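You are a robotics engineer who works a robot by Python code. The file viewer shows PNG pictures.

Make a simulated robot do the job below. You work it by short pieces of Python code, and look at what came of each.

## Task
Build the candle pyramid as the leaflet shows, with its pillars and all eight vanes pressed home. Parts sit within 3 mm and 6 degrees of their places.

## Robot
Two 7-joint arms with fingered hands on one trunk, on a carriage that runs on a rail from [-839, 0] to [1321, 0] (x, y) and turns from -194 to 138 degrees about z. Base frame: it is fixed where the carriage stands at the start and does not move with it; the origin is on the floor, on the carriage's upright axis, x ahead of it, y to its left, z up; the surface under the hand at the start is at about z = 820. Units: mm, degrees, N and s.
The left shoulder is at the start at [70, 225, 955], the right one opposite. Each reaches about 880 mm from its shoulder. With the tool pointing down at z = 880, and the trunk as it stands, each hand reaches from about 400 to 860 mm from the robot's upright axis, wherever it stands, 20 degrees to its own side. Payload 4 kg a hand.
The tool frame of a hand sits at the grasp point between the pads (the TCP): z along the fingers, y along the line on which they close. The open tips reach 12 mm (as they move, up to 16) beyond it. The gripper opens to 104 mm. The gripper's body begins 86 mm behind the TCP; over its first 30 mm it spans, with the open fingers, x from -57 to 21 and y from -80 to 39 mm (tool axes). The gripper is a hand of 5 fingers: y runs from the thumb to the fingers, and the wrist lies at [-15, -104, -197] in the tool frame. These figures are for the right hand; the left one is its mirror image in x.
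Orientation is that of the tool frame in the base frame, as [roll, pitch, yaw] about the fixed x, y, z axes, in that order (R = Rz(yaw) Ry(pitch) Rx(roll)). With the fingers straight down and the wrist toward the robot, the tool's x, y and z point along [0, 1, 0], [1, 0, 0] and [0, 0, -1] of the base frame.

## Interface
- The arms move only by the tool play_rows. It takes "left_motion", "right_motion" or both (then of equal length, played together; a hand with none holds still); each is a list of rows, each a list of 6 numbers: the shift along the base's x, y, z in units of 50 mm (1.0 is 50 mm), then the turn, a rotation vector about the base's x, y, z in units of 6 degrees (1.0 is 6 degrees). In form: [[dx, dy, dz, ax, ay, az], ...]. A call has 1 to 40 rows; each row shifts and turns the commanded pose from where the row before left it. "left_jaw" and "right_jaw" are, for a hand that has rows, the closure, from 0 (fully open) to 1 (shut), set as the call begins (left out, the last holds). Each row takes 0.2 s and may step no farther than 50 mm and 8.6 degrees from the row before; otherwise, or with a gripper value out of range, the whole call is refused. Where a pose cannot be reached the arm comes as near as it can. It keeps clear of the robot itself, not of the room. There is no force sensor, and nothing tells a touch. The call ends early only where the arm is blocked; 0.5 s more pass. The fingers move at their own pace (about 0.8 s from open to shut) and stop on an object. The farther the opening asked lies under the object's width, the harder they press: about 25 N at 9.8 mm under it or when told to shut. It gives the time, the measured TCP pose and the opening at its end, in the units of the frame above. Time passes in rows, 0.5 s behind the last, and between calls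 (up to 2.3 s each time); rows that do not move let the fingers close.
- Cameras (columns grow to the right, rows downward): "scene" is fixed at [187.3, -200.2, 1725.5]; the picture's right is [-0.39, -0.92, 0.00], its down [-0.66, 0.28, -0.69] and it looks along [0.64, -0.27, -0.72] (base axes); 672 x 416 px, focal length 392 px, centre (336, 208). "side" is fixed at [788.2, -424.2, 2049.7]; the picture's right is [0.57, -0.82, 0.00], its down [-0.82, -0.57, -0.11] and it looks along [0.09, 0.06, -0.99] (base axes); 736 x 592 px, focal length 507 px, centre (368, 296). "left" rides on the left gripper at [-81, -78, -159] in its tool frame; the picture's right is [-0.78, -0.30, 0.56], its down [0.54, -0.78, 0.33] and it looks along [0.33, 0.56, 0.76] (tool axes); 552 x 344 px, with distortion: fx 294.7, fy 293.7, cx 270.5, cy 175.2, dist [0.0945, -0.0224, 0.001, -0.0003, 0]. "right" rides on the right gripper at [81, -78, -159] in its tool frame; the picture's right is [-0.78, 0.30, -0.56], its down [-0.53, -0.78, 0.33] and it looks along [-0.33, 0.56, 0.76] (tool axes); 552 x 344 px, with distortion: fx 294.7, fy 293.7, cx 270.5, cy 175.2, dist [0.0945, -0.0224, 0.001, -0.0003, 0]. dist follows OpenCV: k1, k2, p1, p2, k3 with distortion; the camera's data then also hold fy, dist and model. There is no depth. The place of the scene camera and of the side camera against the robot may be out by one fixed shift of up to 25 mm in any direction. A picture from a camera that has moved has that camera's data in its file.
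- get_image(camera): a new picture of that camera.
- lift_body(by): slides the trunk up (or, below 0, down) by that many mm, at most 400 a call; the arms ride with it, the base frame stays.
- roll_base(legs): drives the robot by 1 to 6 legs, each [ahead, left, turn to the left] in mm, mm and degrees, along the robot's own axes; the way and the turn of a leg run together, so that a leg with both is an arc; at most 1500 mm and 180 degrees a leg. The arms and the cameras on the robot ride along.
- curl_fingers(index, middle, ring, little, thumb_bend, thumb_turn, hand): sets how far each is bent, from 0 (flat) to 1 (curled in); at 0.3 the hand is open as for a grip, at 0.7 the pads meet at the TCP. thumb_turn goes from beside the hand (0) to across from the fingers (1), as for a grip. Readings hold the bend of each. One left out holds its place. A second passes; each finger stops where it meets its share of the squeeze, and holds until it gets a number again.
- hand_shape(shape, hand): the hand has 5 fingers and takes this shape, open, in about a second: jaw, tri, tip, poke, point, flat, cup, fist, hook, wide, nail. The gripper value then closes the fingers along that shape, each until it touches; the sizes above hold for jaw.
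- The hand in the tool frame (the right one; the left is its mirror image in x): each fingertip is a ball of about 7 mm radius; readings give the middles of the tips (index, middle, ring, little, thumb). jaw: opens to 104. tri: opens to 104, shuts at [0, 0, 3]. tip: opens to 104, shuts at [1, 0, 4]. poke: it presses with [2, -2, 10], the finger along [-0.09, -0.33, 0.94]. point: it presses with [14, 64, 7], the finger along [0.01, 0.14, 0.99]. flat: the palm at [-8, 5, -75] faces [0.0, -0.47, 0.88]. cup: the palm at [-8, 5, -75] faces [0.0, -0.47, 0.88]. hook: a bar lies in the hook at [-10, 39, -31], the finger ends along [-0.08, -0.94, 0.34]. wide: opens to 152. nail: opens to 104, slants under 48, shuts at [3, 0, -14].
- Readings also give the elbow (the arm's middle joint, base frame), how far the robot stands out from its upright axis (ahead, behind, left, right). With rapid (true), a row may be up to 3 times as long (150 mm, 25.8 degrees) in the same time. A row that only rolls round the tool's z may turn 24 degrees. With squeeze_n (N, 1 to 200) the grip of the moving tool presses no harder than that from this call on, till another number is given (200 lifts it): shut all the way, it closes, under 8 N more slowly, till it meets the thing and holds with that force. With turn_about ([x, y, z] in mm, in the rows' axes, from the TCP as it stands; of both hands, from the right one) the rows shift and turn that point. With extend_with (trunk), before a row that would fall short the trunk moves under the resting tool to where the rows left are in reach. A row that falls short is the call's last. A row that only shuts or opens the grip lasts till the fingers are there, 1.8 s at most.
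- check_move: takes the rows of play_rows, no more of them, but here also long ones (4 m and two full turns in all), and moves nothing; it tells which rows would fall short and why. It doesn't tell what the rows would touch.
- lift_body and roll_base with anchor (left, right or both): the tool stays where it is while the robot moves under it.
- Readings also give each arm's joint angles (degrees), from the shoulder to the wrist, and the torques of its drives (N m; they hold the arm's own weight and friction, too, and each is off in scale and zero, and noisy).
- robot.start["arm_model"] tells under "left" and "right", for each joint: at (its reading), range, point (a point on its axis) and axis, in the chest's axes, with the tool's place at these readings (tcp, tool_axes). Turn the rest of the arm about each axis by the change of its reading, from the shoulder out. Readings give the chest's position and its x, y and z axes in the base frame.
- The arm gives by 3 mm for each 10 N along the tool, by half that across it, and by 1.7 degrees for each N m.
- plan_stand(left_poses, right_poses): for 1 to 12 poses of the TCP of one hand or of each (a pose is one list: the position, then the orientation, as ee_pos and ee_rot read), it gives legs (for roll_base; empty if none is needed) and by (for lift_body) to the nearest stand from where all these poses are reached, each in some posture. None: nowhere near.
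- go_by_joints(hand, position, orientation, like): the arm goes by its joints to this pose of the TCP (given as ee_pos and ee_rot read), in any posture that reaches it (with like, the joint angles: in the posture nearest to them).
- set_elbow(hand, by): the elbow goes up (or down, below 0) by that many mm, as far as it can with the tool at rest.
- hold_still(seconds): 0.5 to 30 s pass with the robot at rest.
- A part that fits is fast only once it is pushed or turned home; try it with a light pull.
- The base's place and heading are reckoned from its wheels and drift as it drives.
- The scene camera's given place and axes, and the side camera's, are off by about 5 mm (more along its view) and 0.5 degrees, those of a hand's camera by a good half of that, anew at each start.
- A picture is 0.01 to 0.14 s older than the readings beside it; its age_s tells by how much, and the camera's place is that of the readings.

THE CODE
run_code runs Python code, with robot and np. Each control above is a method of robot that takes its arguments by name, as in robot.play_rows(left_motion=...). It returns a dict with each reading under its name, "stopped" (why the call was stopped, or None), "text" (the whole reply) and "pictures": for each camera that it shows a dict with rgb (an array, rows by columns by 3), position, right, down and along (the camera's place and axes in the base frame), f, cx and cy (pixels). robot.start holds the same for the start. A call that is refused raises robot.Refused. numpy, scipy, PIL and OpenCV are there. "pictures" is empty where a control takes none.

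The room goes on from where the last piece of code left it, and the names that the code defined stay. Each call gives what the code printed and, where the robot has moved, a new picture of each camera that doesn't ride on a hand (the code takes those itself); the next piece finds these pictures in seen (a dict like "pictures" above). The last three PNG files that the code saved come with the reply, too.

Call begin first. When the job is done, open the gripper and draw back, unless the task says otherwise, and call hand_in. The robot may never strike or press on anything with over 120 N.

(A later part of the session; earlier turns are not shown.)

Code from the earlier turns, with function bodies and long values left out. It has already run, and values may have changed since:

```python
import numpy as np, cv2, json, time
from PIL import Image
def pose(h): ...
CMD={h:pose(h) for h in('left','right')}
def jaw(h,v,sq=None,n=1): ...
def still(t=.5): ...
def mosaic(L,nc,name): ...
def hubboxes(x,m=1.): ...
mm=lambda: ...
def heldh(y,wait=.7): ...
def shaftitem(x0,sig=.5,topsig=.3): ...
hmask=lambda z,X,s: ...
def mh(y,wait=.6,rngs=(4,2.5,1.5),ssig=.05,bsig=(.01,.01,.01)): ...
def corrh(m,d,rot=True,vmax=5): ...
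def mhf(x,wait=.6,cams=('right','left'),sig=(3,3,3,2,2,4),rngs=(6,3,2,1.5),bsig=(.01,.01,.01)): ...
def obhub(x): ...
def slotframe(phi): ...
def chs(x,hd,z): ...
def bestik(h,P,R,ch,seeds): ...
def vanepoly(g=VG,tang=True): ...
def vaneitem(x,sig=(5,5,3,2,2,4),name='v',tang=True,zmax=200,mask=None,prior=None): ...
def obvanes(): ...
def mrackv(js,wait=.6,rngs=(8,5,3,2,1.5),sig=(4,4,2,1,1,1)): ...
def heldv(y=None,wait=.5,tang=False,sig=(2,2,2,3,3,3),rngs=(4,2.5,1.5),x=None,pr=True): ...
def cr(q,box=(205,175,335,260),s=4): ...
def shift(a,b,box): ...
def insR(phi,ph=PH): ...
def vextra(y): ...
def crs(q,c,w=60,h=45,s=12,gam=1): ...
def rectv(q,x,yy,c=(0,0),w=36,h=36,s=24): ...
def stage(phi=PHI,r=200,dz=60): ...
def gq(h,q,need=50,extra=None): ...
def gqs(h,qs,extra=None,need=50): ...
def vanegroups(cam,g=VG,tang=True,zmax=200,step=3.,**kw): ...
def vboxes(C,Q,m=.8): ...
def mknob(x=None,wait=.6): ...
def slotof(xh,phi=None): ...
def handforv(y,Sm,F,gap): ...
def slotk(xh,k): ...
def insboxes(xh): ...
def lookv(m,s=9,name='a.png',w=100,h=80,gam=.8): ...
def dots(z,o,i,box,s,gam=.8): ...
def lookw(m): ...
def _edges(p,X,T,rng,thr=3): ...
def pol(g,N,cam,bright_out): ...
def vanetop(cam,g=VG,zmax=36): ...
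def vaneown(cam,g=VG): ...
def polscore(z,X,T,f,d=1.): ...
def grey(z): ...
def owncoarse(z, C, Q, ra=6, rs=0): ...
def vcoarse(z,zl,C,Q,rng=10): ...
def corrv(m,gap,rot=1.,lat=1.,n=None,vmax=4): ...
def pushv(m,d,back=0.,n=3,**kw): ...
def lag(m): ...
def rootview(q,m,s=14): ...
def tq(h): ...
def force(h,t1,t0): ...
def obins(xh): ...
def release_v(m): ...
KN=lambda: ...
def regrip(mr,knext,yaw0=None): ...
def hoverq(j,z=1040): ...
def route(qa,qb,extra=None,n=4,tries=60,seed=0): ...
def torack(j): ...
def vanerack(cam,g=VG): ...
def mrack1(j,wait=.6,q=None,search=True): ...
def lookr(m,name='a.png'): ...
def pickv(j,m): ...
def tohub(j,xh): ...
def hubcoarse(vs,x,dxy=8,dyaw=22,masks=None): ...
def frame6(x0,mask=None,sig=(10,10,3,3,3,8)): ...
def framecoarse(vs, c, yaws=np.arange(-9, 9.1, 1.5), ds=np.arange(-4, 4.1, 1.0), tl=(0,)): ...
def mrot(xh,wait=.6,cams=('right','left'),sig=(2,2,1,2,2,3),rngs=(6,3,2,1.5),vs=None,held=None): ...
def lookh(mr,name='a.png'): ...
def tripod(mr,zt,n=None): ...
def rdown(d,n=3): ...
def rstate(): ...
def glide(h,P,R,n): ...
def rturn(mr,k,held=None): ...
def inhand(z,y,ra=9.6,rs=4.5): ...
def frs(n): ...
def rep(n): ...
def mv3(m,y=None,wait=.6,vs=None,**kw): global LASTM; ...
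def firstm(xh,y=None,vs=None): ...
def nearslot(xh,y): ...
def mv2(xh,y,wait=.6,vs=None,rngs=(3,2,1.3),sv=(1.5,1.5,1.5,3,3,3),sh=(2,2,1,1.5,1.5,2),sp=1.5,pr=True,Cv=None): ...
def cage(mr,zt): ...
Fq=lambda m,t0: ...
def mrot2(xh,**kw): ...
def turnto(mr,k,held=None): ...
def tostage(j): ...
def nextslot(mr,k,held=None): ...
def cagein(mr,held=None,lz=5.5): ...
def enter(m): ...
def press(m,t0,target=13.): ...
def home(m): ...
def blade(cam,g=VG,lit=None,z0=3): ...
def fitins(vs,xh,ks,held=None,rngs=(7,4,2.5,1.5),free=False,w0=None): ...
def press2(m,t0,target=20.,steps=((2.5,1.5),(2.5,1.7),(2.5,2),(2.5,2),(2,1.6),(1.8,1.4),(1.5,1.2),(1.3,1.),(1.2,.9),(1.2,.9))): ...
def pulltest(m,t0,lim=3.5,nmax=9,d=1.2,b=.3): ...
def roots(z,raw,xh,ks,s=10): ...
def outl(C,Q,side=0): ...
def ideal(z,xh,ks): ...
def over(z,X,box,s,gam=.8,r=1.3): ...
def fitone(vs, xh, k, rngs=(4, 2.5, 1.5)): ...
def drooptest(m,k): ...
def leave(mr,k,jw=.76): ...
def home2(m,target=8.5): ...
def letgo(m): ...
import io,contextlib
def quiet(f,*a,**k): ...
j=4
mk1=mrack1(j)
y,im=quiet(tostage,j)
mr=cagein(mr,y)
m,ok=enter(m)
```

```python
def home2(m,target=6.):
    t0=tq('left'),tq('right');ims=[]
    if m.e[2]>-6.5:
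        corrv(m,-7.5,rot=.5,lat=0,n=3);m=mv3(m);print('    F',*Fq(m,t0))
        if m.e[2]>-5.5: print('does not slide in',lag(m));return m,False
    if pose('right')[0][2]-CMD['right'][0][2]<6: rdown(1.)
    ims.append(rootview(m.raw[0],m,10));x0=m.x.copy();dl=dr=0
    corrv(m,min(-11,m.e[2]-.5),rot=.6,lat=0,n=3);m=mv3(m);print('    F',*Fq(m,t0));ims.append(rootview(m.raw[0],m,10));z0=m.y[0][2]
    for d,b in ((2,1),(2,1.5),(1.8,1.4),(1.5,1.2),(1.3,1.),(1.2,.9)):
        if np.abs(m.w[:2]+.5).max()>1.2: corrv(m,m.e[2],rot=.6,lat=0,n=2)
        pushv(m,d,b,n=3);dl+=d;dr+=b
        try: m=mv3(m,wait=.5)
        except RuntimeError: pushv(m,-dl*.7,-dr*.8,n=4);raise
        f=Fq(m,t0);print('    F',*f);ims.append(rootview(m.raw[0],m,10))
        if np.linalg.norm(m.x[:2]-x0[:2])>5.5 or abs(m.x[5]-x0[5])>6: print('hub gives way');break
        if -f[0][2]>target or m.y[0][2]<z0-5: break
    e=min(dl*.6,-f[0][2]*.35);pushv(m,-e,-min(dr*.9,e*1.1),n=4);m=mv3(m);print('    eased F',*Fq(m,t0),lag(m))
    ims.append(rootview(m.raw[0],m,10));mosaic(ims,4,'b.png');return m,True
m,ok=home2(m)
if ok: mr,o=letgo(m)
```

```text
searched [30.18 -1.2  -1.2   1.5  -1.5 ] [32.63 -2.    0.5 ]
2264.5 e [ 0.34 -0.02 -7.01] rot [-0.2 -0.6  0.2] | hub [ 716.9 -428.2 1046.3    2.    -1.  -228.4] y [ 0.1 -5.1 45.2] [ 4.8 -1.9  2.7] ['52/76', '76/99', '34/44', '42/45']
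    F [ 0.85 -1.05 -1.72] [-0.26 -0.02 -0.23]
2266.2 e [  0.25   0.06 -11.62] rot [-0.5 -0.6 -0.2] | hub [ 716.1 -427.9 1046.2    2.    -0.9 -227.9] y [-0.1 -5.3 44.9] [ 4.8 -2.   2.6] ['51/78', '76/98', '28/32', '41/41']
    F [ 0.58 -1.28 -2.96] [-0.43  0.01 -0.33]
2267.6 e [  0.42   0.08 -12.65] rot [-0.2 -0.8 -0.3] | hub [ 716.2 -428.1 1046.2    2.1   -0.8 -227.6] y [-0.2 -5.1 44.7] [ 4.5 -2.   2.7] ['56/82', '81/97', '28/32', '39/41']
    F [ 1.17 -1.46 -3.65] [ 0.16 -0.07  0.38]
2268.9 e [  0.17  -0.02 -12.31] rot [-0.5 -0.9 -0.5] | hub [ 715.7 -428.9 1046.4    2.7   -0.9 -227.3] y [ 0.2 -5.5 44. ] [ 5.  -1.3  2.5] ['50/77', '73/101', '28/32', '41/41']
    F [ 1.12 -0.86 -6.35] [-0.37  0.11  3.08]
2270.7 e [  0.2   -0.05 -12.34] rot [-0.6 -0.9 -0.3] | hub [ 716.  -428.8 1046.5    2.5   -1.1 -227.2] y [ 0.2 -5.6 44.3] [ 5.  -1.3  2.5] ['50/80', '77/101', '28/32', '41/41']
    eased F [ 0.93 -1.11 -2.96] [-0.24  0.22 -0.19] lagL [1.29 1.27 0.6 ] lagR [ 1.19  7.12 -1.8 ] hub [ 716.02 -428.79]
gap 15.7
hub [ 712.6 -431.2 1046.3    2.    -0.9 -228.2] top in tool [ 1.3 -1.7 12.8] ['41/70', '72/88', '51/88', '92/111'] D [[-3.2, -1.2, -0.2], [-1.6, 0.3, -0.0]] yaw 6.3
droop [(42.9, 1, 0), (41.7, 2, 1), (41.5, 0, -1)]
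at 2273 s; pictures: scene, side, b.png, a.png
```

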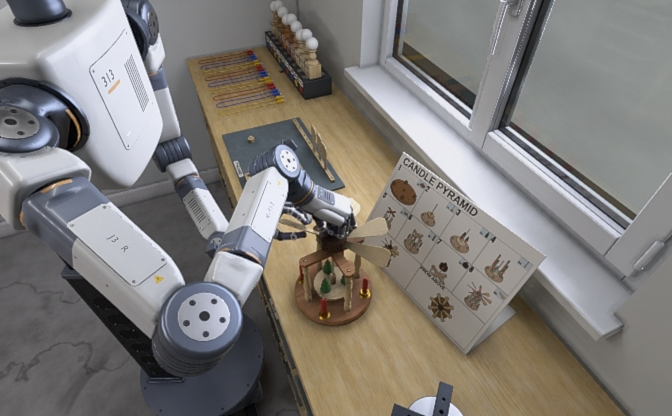

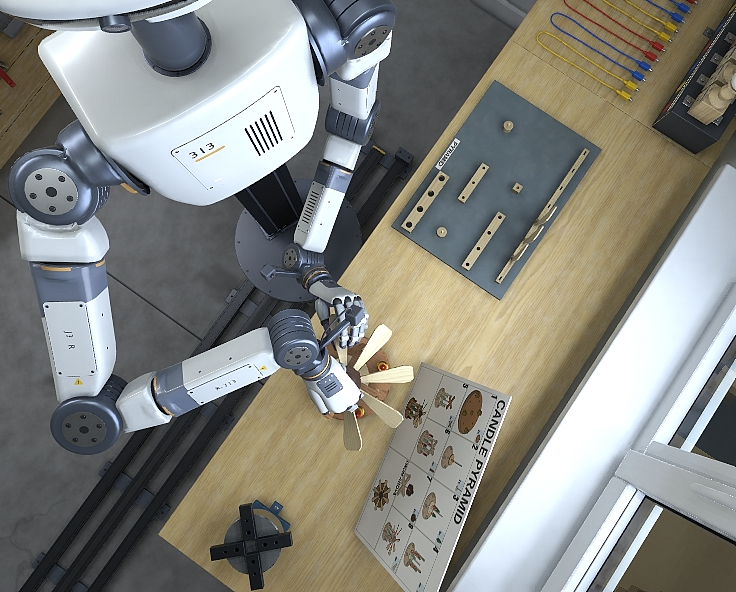

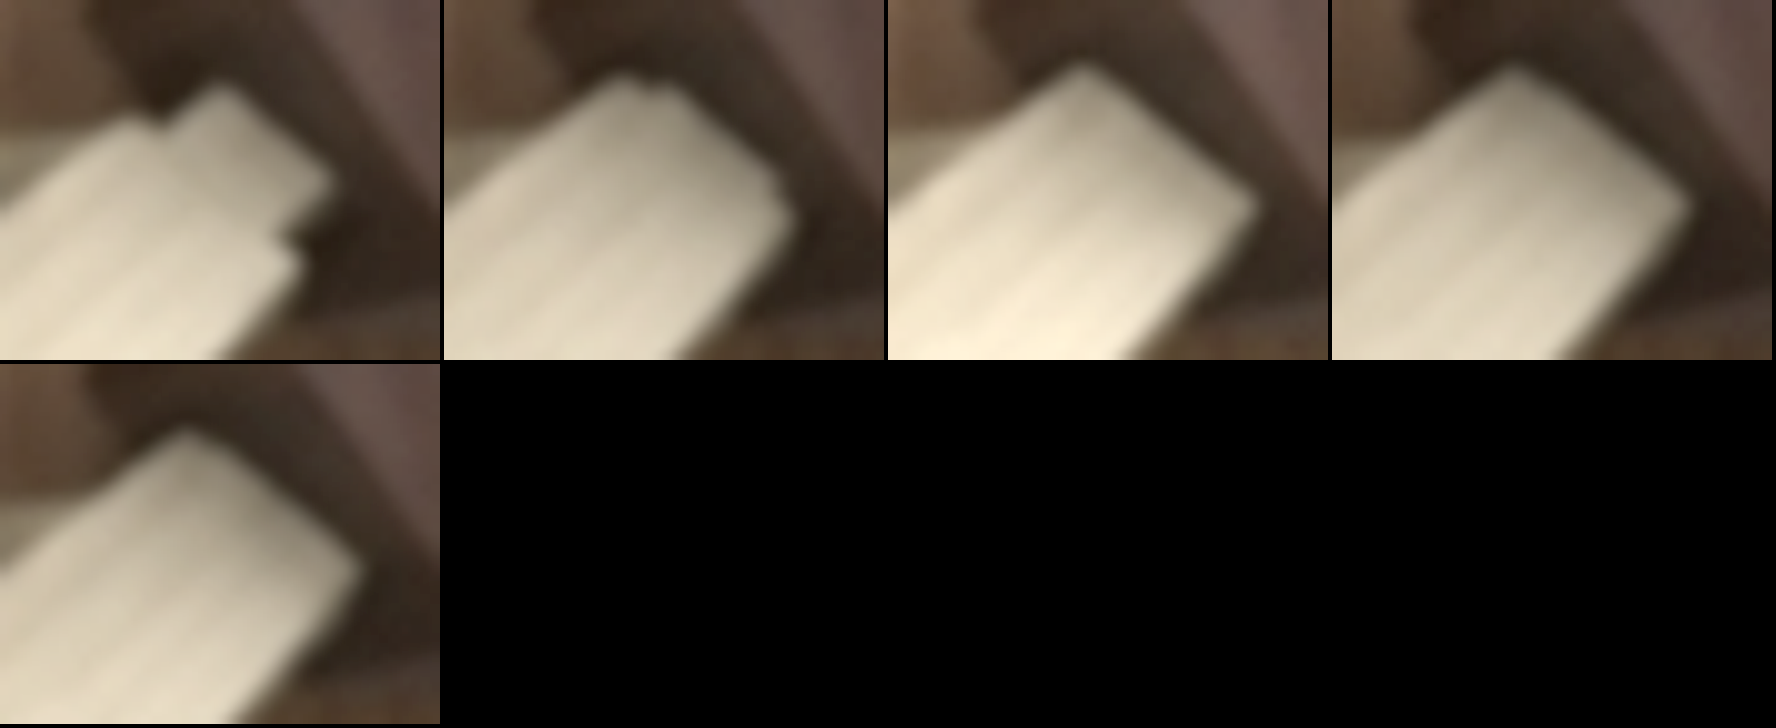

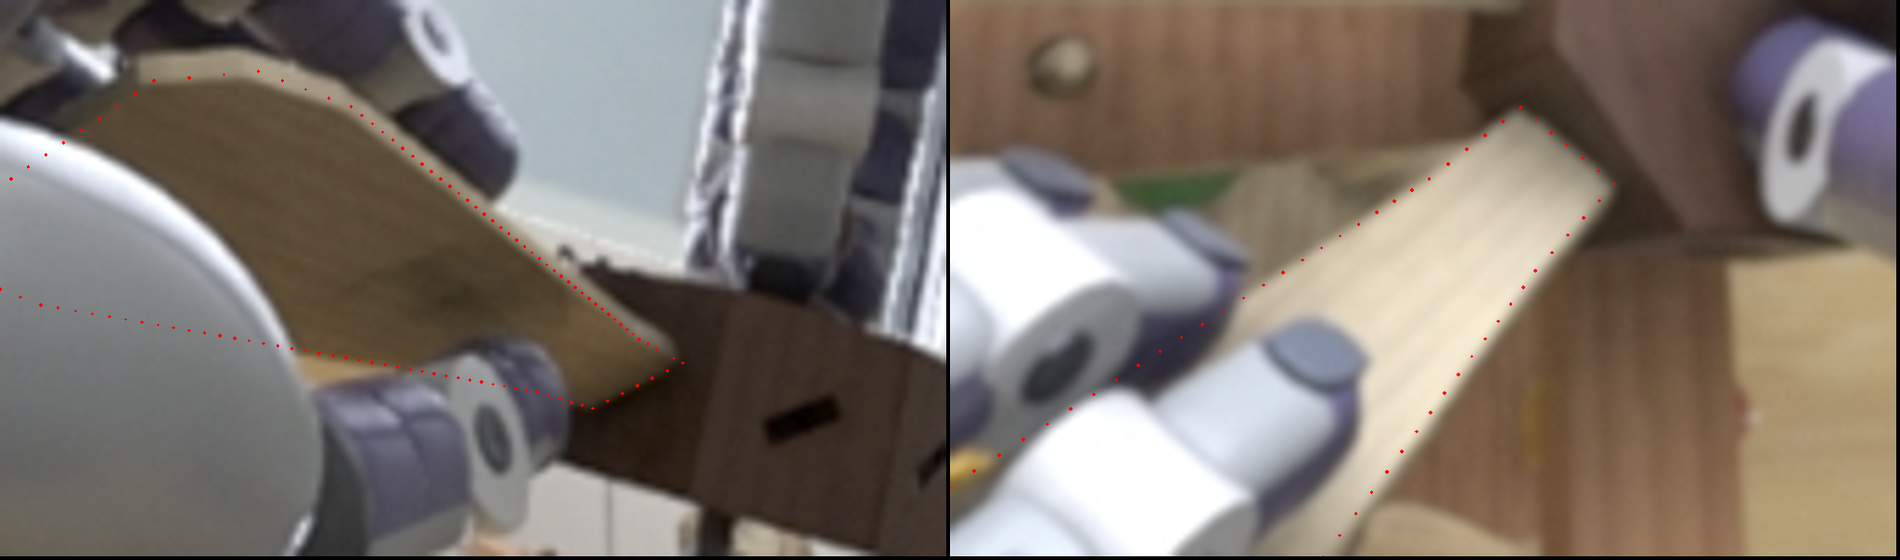

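```python
ts=[]
for i in range(3): still(.5);ts.append((tq('left'),tq('right')))
t0=tuple(np.mean([t[i] for t in ts],0) for i in (0,1))
print('gap',jaw('left',1.,sq=12,n=3));m.x=mr.x;m=mv3(m);print(*Fq(m,t0),lag(m))
m,ok,tot,ims=pulltest(m,t0,lim=2.,nmax=6,d=1.,b=.5);print(ok,tot)
mosaic(ims,4,'b.png')
```

```text
gap 0.9
  searched [27.09 -0.6  -0.6   0.75 -0.75] [27.92  1.    0.  ]
2276.6 e [  0.25  -0.19 -12.11] rot [-0.7 -0.9 -0.5] | hub [ 716.  -429.3 1046.5    2.2   -0.8 -228.2] y [ 0.9 -5.  44.4] [ 5.4 -2.5  2.7] ['51/78', '80/92', '26/31', '39/41']
[1.89 1.98 1.85] [-0.46 -0.02 -0.35] lagL [ 1.51  0.9  -0.01] lagR [ 1.09  7.06 -1.94] hub [ 716.02 -429.32]
2277.8 e [  0.26  -0.4  -12.18] rot [-0.8 -0.9 -0.4] | hub [ 716.  -428.9 1046.6    2.    -0.9 -228.3] y [ 0.9 -5.1 45.2] [ 5.6 -2.7  2.8] ['55/75', '84/98', '27/32', '40/41']
    pull F [0.52 0.91 3.92] [-1.45 -0.11 -1.84] lagL [ 1.46  0.92 -0.52] lagR [ 0.86  7.07 -1.72] hub [ 715.97 -428.92]
True 1.0
at 2278 s; pictures: scene, side, b.png
```

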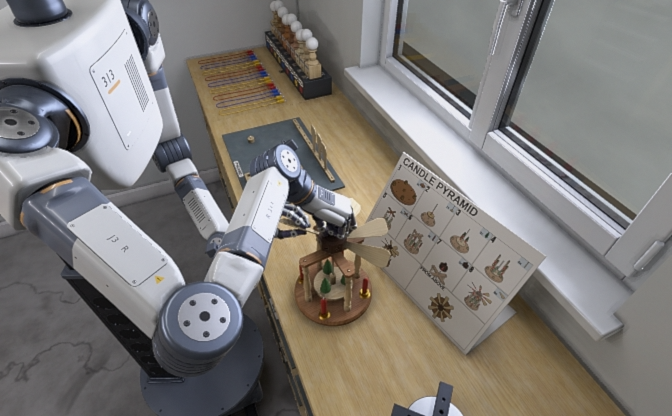

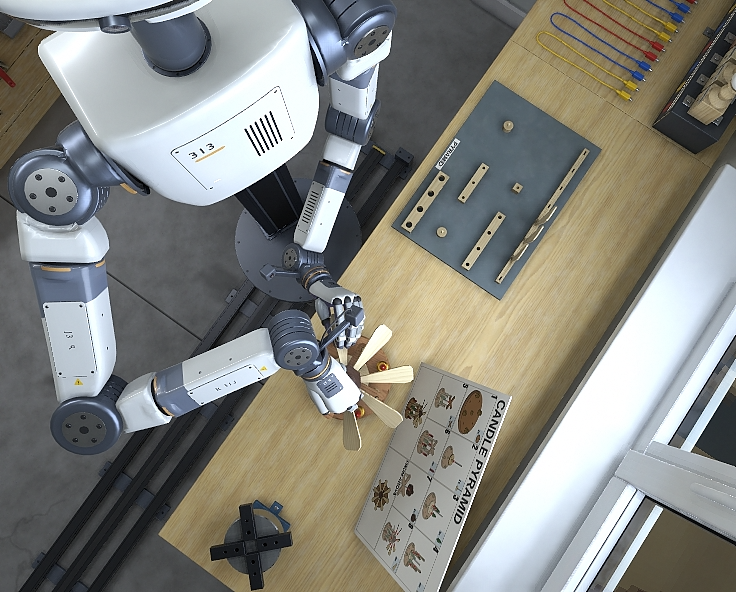

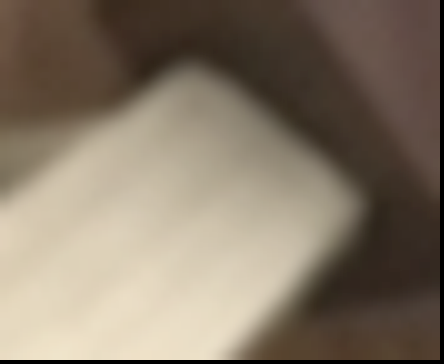

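```python
m,ok,tot,ims=pulltest(m,t0,lim=0,nmax=1,d=.8,b=.4)
for d,b in ((2.5,1),(2,1.3),(2,1.5)):
    pushv(m,d,b,n=3);m=mv3(m);f=Fq(m,t0);print('    F',*f);ims.append(rootview(m.raw[0],m,10))
    if f[1][2]>6: break
pushv(m,-2,-2,n=3);m=mv3(m);print('    F',*Fq(m,t0))
mosaic(ims,4,'b.png');mr,o=letgo(m)
```

```text
2278.8 e [  0.25  -0.42 -12.29] rot [-0.9 -1.  -0.2] | hub [ 716.4 -428.7 1046.9    1.8   -1.1 -228.5] y [ 0.9 -5.1 45.4] [ 5.7 -2.9  2.8] ['53/74', '78/97', '27/33', '40/41']
    pull F [0.67 1.52 3.8 ] [ 0.92 -0.88 -1.02] lagL [ 1.4   1.08 -1.16] lagR [ 1.35  6.68 -1.13] hub [ 716.39 -428.73]
2280.3 e [  0.28  -0.34 -12.2 ] rot [-0.7 -0.8 -0.3] | hub [ 716.2 -428.6 1046.8    2.1   -1.  -228.5] y [ 1.  -5.3 44.5] [ 5.8 -2.7  2.7] ['48/75', '81/97', '26/31', '39/41']
    F [0.72 2.07 1.1 ] [-0.1  -0.37  0.31]
2281.9 e [  0.24  -0.11 -12.15] rot [-0.8 -0.7 -0.6] | hub [ 716.4 -428.9 1046.2    2.3   -0.3 -228. ] y [ 0.3 -5.  42.9] [ 5.2 -2.3  2.4] ['52/75', '80/99', '26/31', '40/41']
    F [ 0.67  1.12 -3.27] [-0.41  0.03  2.8 ]
2283.6 e [  0.2   -0.15 -12.11] rot [-0.8 -0.8 -0.7] | hub [ 716.1 -429.3 1045.9    2.3   -0.  -228.1] y [ 0.2 -4.7 43.1] [ 5.1 -2.6  2.4] ['54/78', '81/97', '25/30', '41/41']
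    F [ 1.6   0.2  -5.35] [-0.65 -0.2   4.59]
2284.9 e [  0.26  -0.12 -12.03] rot [-0.8 -0.7 -0.7] | hub [ 715.9 -429.1 1046.     2.7   -0.2 -227.7] y [ 0.7 -4.9 43.2] [ 5.1 -1.9  2.2] ['54/78', '71/97', '26/30', '41/41']
    F [ 0.24  0.45 -2.37] [-0.88 -1.39  2.09]
gap 14.6
hub [ 713.  -430.2 1046.5    1.4   -0.3 -228.2] top in tool [ 1.1 -1.4 13.1] ['43/69', '67/85', '50/91', '87/105'] D [[-2.5, -1.0, 1.0], [-2.1, 0.3, 0.3]] yaw 6.3
droop [(45.0, 0, 0), (43.7, 1, 1), (40.9, 2, 1)]
at 2287 s; pictures: scene, side, b.png, a.png
```

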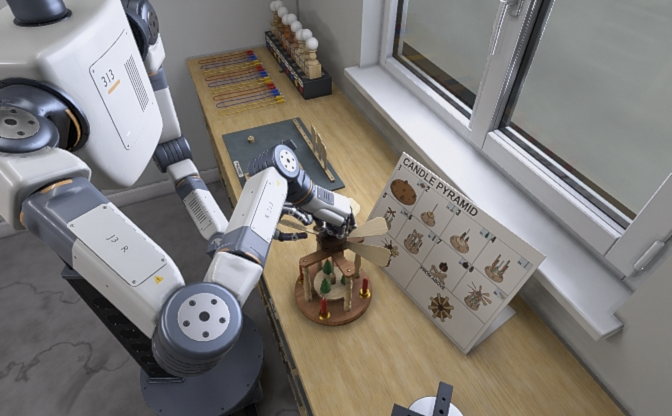

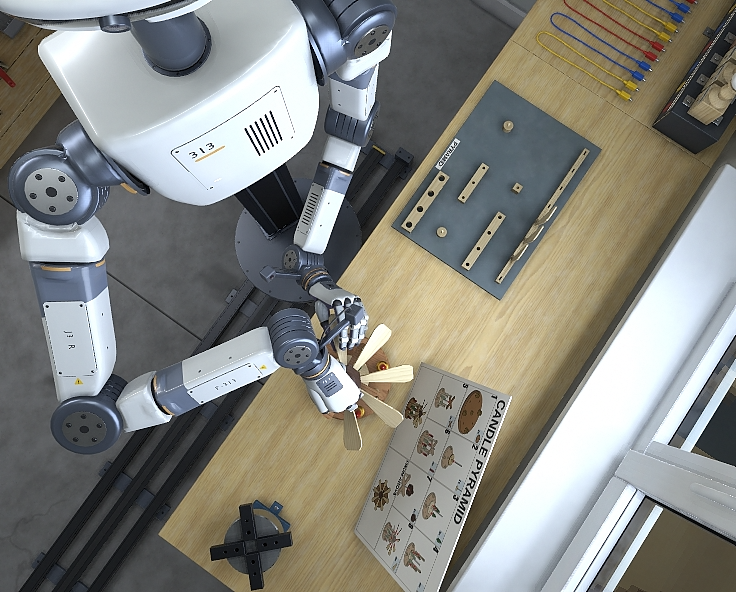

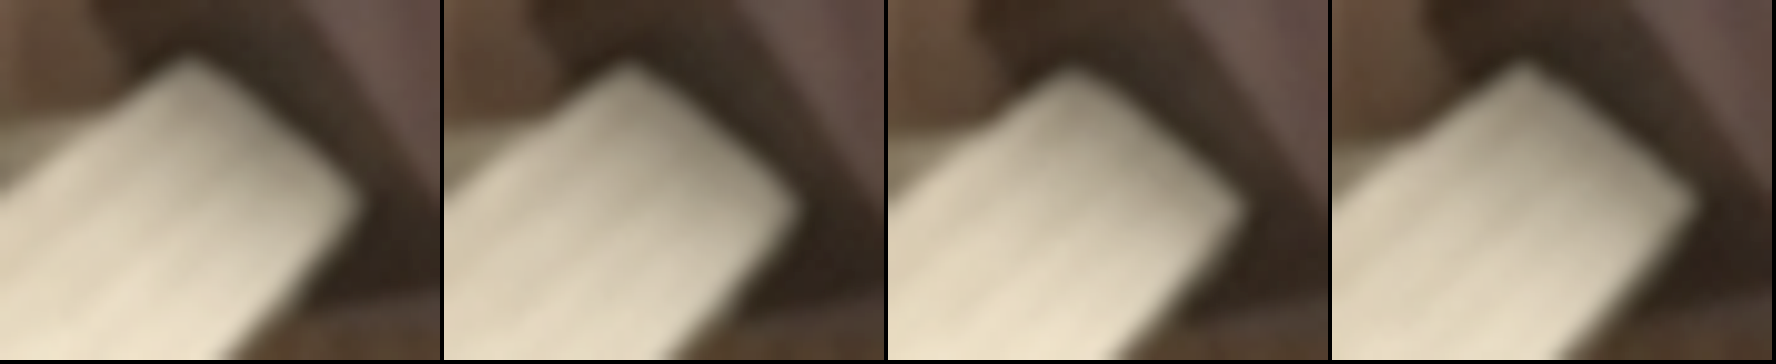

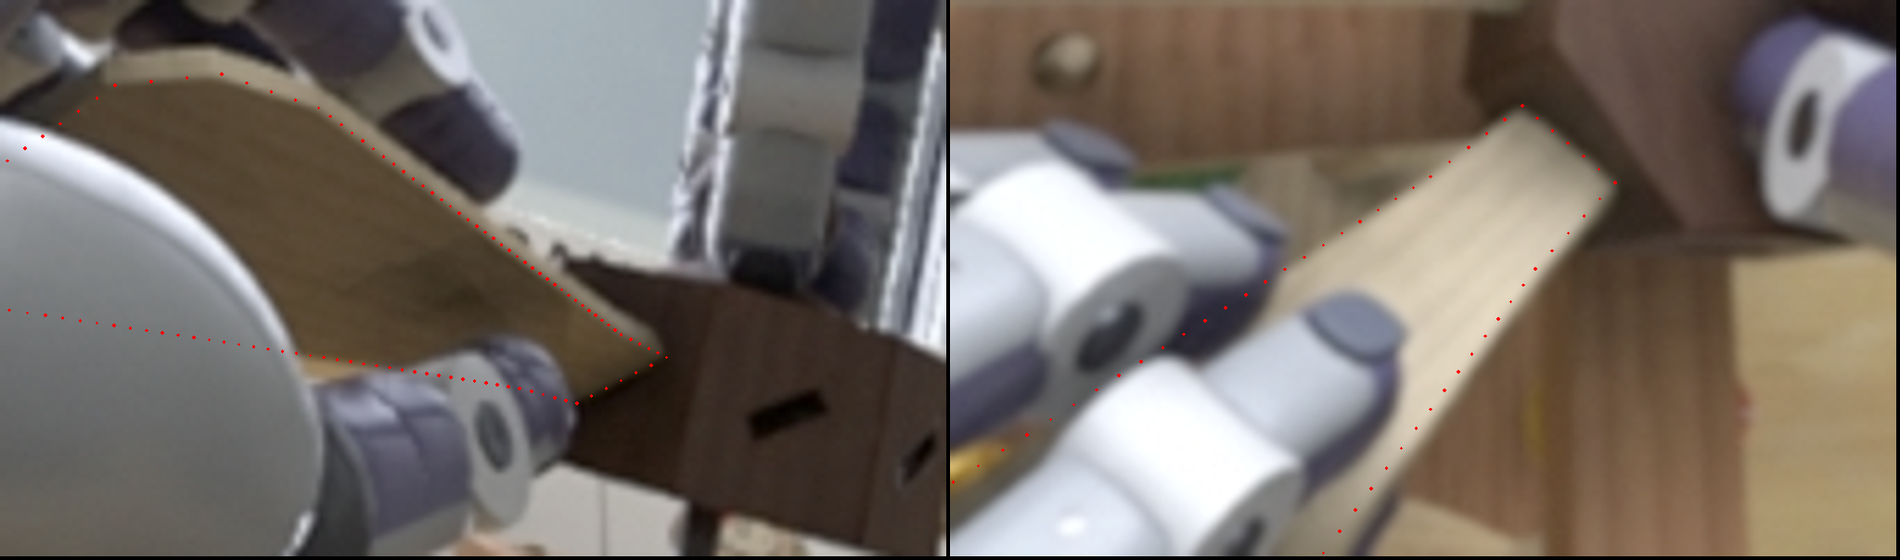

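```python
mr=leave(mr,6);Image.open('a.png').save('c.png')
j=3;quiet(torack,j);mk1=mrack1(j);q=pickv(j,mk1)
```

```text
gap 24.5
off-centre [-3.64 -1.3   1.09]
hub [ 713.  -430.3 1046.6    1.3   -0.2 -228.1] top in tool [ 1.1 -1.6 13. ] ['43/71', '73/82', '73/112', '89/135'] D [[-2.5, -1.5, 1.0], [-1.1, 1.2, -0.1]] yaw 6.3
5 droop [(40.9, 4, -4), (40.3, 0, 1), (39.5, 5, -5)]
6 droop [(38.4, 1, 0), (37.4, 0, 0), (34.9, 0, -1)]
left pos [1273.1 -591.9 1086.4] rot [179.9   0.3  -0.2] gap 24.7 q [ 32.  98. -58. 116.  46. -41.  68.] None elbow [1468.3, -267.3, 1426.3]
3 [1273.53 -592.45  842.83    0.24    0.34   -0.  ] ['41/53'] in tool [  0.93  -0.71 141.62]
3 [1274.01 -591.76  842.95    0.58    0.59   -0.34] ['41/50'] in tool [ 1.8  -0.53 83.72]
3 [1273.54 -592.16  843.07    0.5     0.59   -0.29] ['38/46'] in tool [ 1.5  -1.92 44.83]
last correction [0.43 0.72 0.08]
gap 0.0
at 2317 s; pictures: scene, side, c.png, a.png
```

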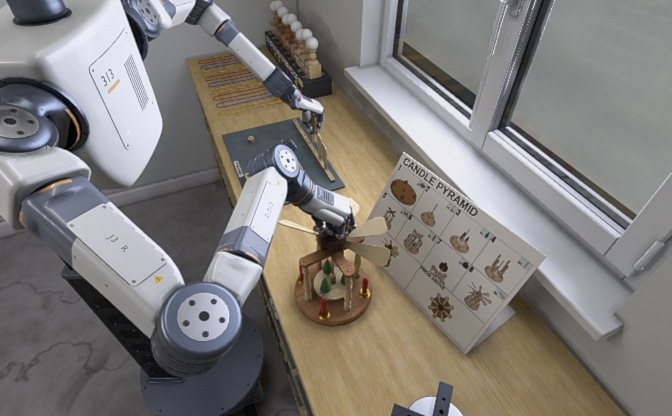

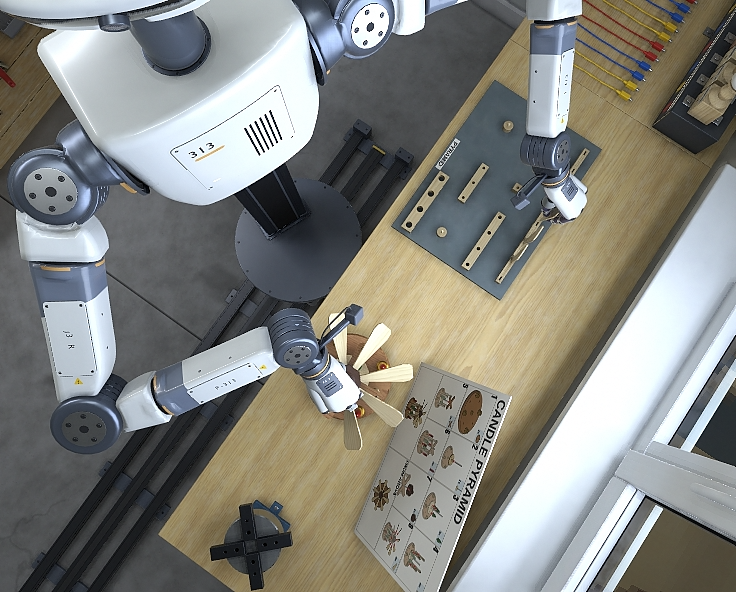

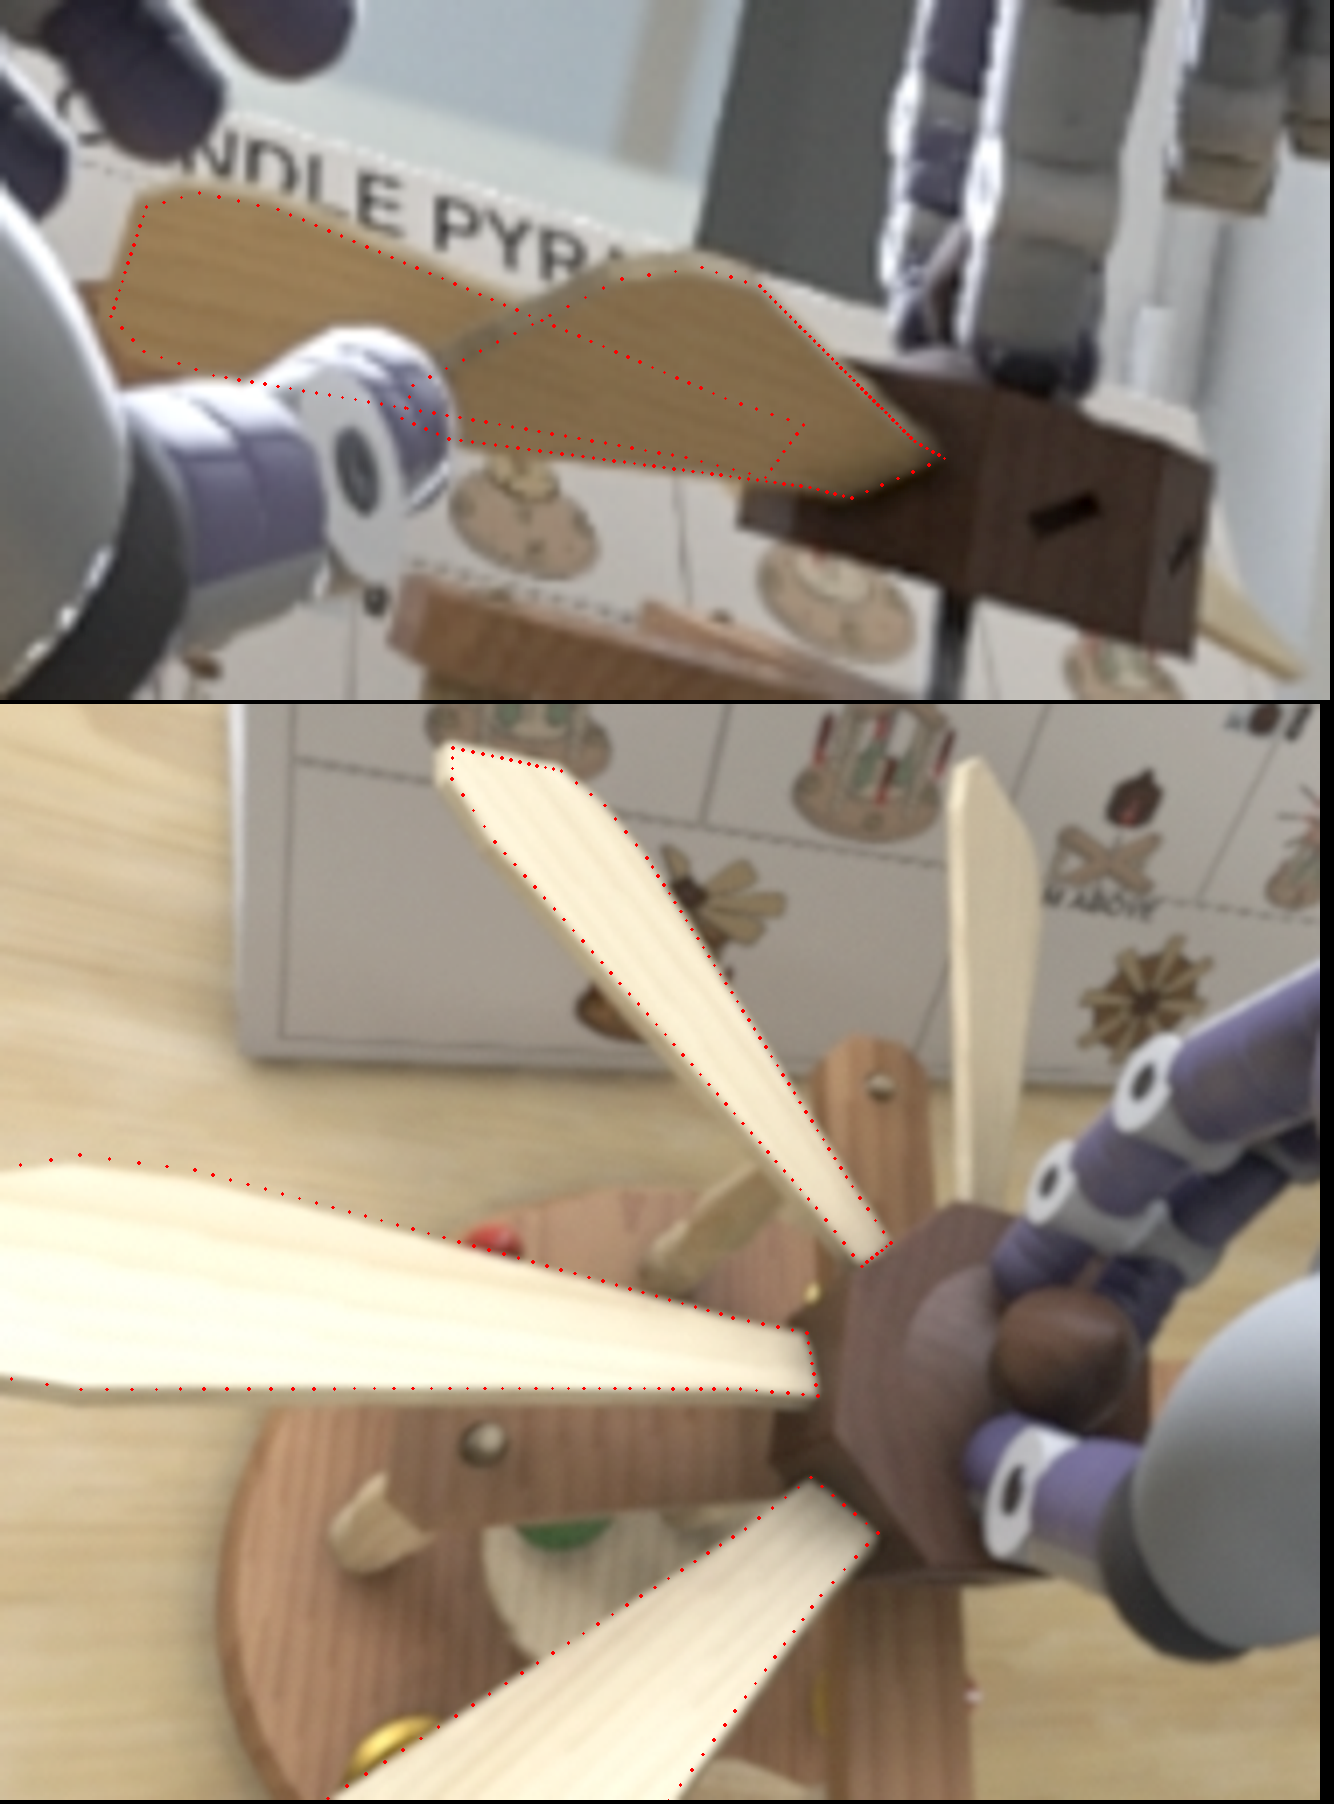

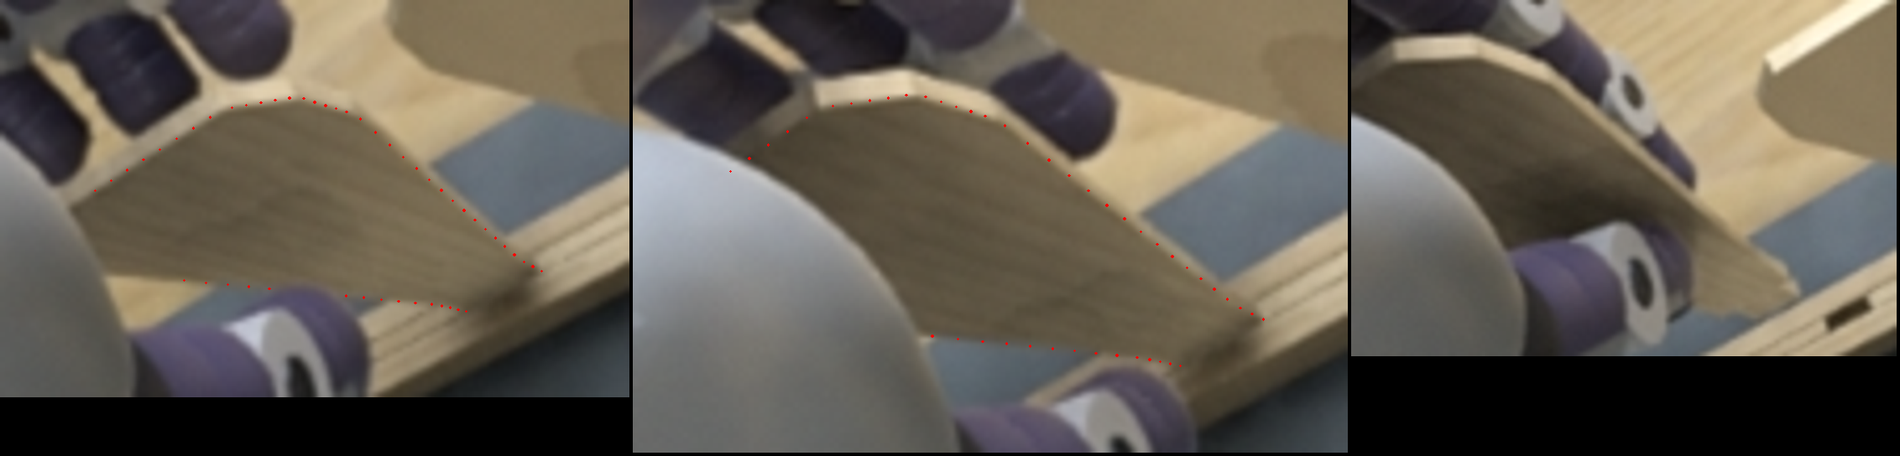

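```python
y,im=quiet(tostage,j);mr=mrot2(mr.x,held=y);mr=nextslot(mr,7,y);lookh(mr)
```

```text
in hand [ 1.4 -3.1 43.4] [3.3 0.2 3.4] {'l0v': '52/56'}
hub [ 713.  -430.2 1046.2    0.6    0.4 -227.6] top in tool [ 1.  -1.8 13.6] ['39/69', '52/81', '77/113', '83/132'] D [[-2.8, -2.1, 0.9], [-2.1, -0.2, -0.9]] yaw 6.4
hub [ 713.5 -431.  1047.1    2.1    1.9 -225.1] top in tool [ 1.2  1.6 16.3] ['45/95', '73/108', '108/189', '82/133'] D [[-3.1, -1.2, -0.5], [-1.0, 0.8, -0.3]] yaw 6.3
hub [ 713.3 -430.4 1046.7   -0.9    0.7 -224.9] top in tool [ 1.   0.7 10.7] ['31/88', '68/85', '107/192', '78/133'] D [[-3.4, -1.8, 0.1], [-1.8, 1.7, -0.1]] yaw 6.2
turn -50.115569148943734
hub [ 711.  -431.1 1046.9   -1.3    2.6 -272.1] top in tool [-1.6  1.3 15.5] ['16/71', '75/112', '68/143', '67/130'] D [[-1.8, -0.5, 5.6], [-3.7, -6.0, -0.7]] yaw 6.7
[[37.57  3.    2.    9.  ]
 [37.    3.    3.    6.  ]
 [36.97  3.    3.    9.  ]]
hub [ 713.6 -428.5 1046.6   -0.2    1.6 -264.8] top in tool [ 0.1 -2.7 11.9] ['34/81', '74/100', '83/127', '84/133'] D [[-2.4, -0.9, 1.7], [-1.9, 1.6, -0.2]] yaw 6.3
slot az 50.2 right pos [ 715.  -428.8 1056.7] rot [179.6  -0.1 -25.6] gap 33.0 q [ 58.  34. -82. 118.  25. -89.  84.] lag [ 0.53 -3.54  3.69]
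turn -10.220128685213183
hub [ 713.5 -428.7 1046.3    0.3    1.2 -275.3] top in tool [ 0.3 -2.6 12.1] ['43/84', '87/110', '88/119', '80/133'] D [[-2.3, -1.8, 1.0], [-3.0, -0.8, -0.3]] yaw 6.3
slot az 39.7 right pos [ 714.3 -427.3 1057.5] rot [179.8  -0.1 -36.1] gap 33.0 q [ 56.  31. -80. 116.  24. -97.  91.] lag [ 0.24 -2.81  4.49]
at 2347 s; pictures: scene, side, a.png
```

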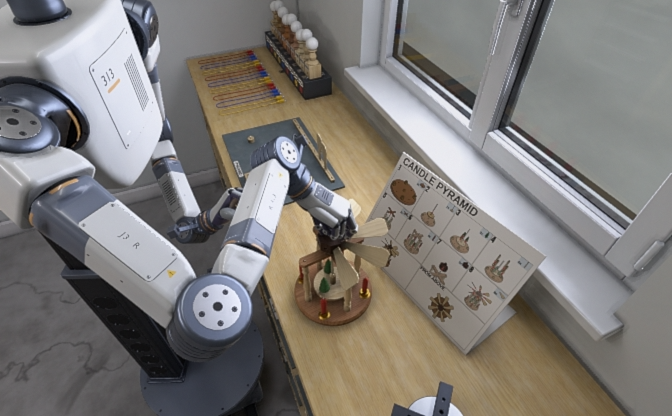

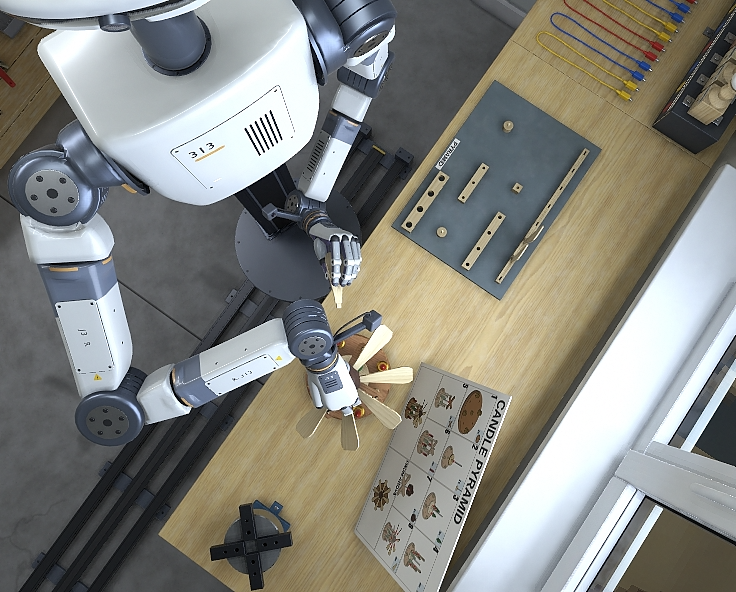

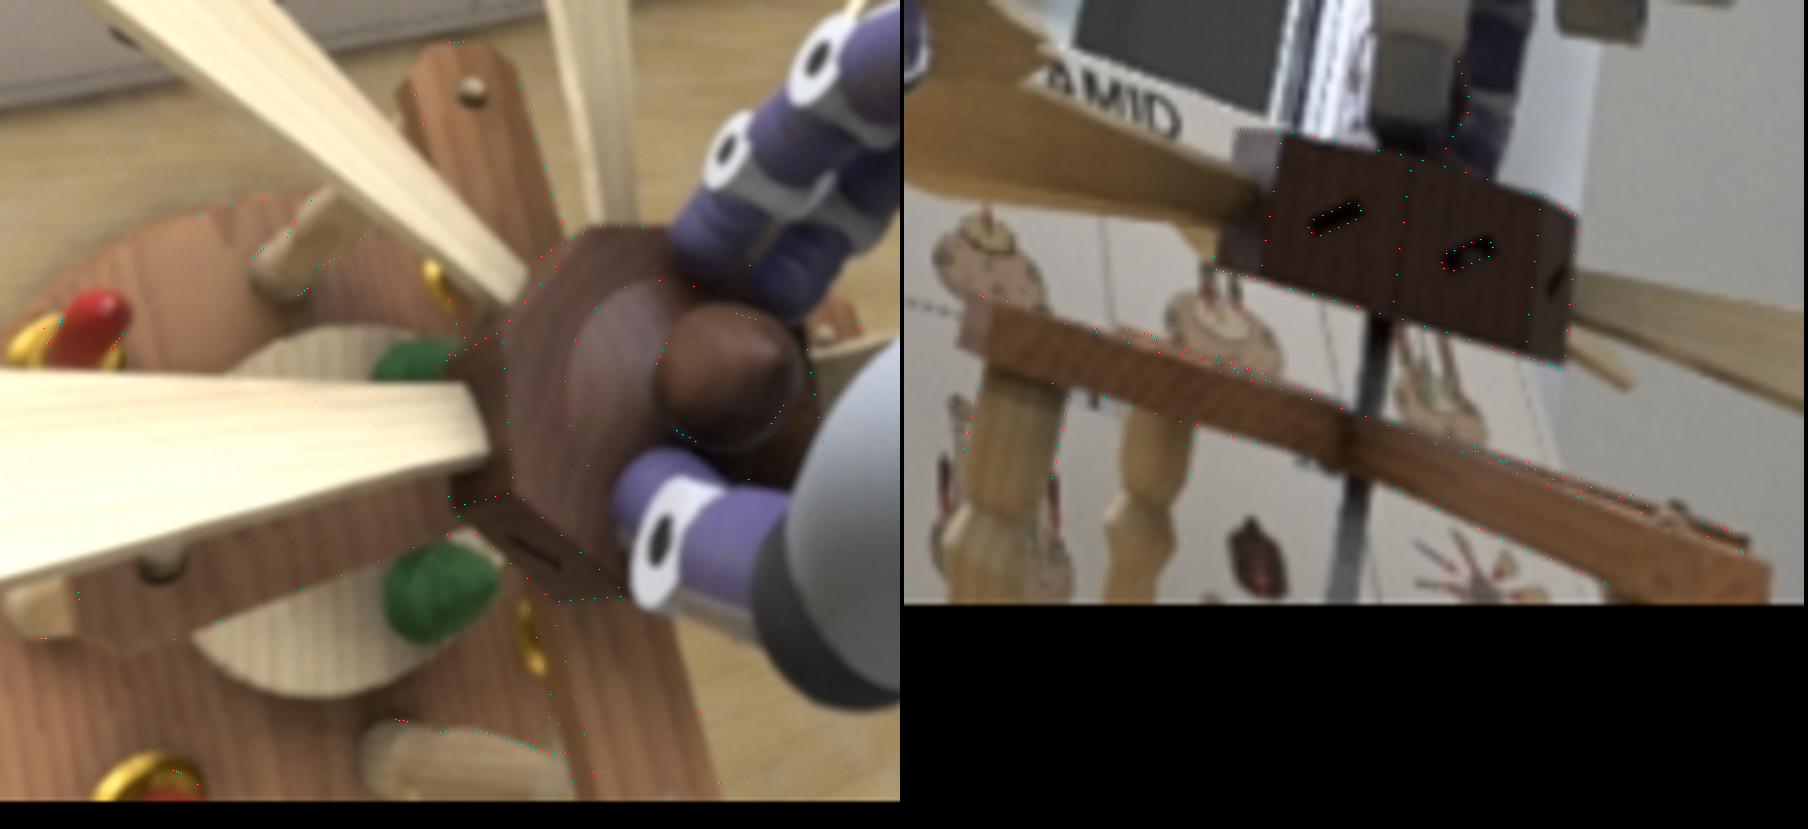

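```python
mr=nextslot(mr,7,y);mr=cagein(mr,y);lookh(mr)
```

```text
hub [ 713.7 -431.4 1046.8    2.5    1.9 -272.1] top in tool [ 2.1  0.6 16.7] ['46/93', '92/136', '76/141', '79/133'] D [[-2.2, -2.0, 0.6], [-2.2, 0.6, -0.5]] yaw 6.3
hub [ 713.7 -431.2 1046.8    2.4    2.  -272.3] top in tool [ 2.6  0.8 15.8] ['54/96', '93/135', '88/144', '78/133'] D [[-2.3, -0.9, 0.6], [-2.1, 0.7, -0.7]] yaw 6.3
hub [ 713.6 -431.4 1046.5   -0.4    0.5 -272.5] top in tool [ 2.5  0.8 11.6] ['54/91', '88/110', '84/146', '84/133'] D [[-2.8, -0.4, 0.4], [-1.9, 1.3, 0.2]] yaw 6.2
turn -2.536875555119707
hub [ 713.6 -431.  1046.5   -0.5    0.4 -276.1] top in tool [ 1.9  0.2 11.2] ['58/91', '87/110', '91/144', '80/132'] D [[-3.5, -0.8, -0.2], [-1.8, 1.9, -0.1]] yaw 6.2
slot az 38.9 right pos [ 715.2 -428.7 1057.8] rot [179.7  -0.2 -22.6] gap 33.2 q [ 57.  35. -81. 118.  25. -86.  81.] lag [ 1.   -3.56  4.9 ]
gap 19.7 [  7.6  14.7   2.7  -9.4  15.5   2.4   0.4 -15.    1.3]
lag 5.402349445179425
hub [ 713.5 -431.8 1046.6    1.6   -0.2 -276.5] top in tool [ 2.5  0.1 12.8] ['58/96', '93/134', '87/145', '75/132'] D [[-2.8, -1.6, 1.1], [-1.9, 1.9, -0.0]] yaw 6.2
lag [-0.1  -2.56  5.5 ]
at 2360 s; pictures: scene, side, a.png
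```

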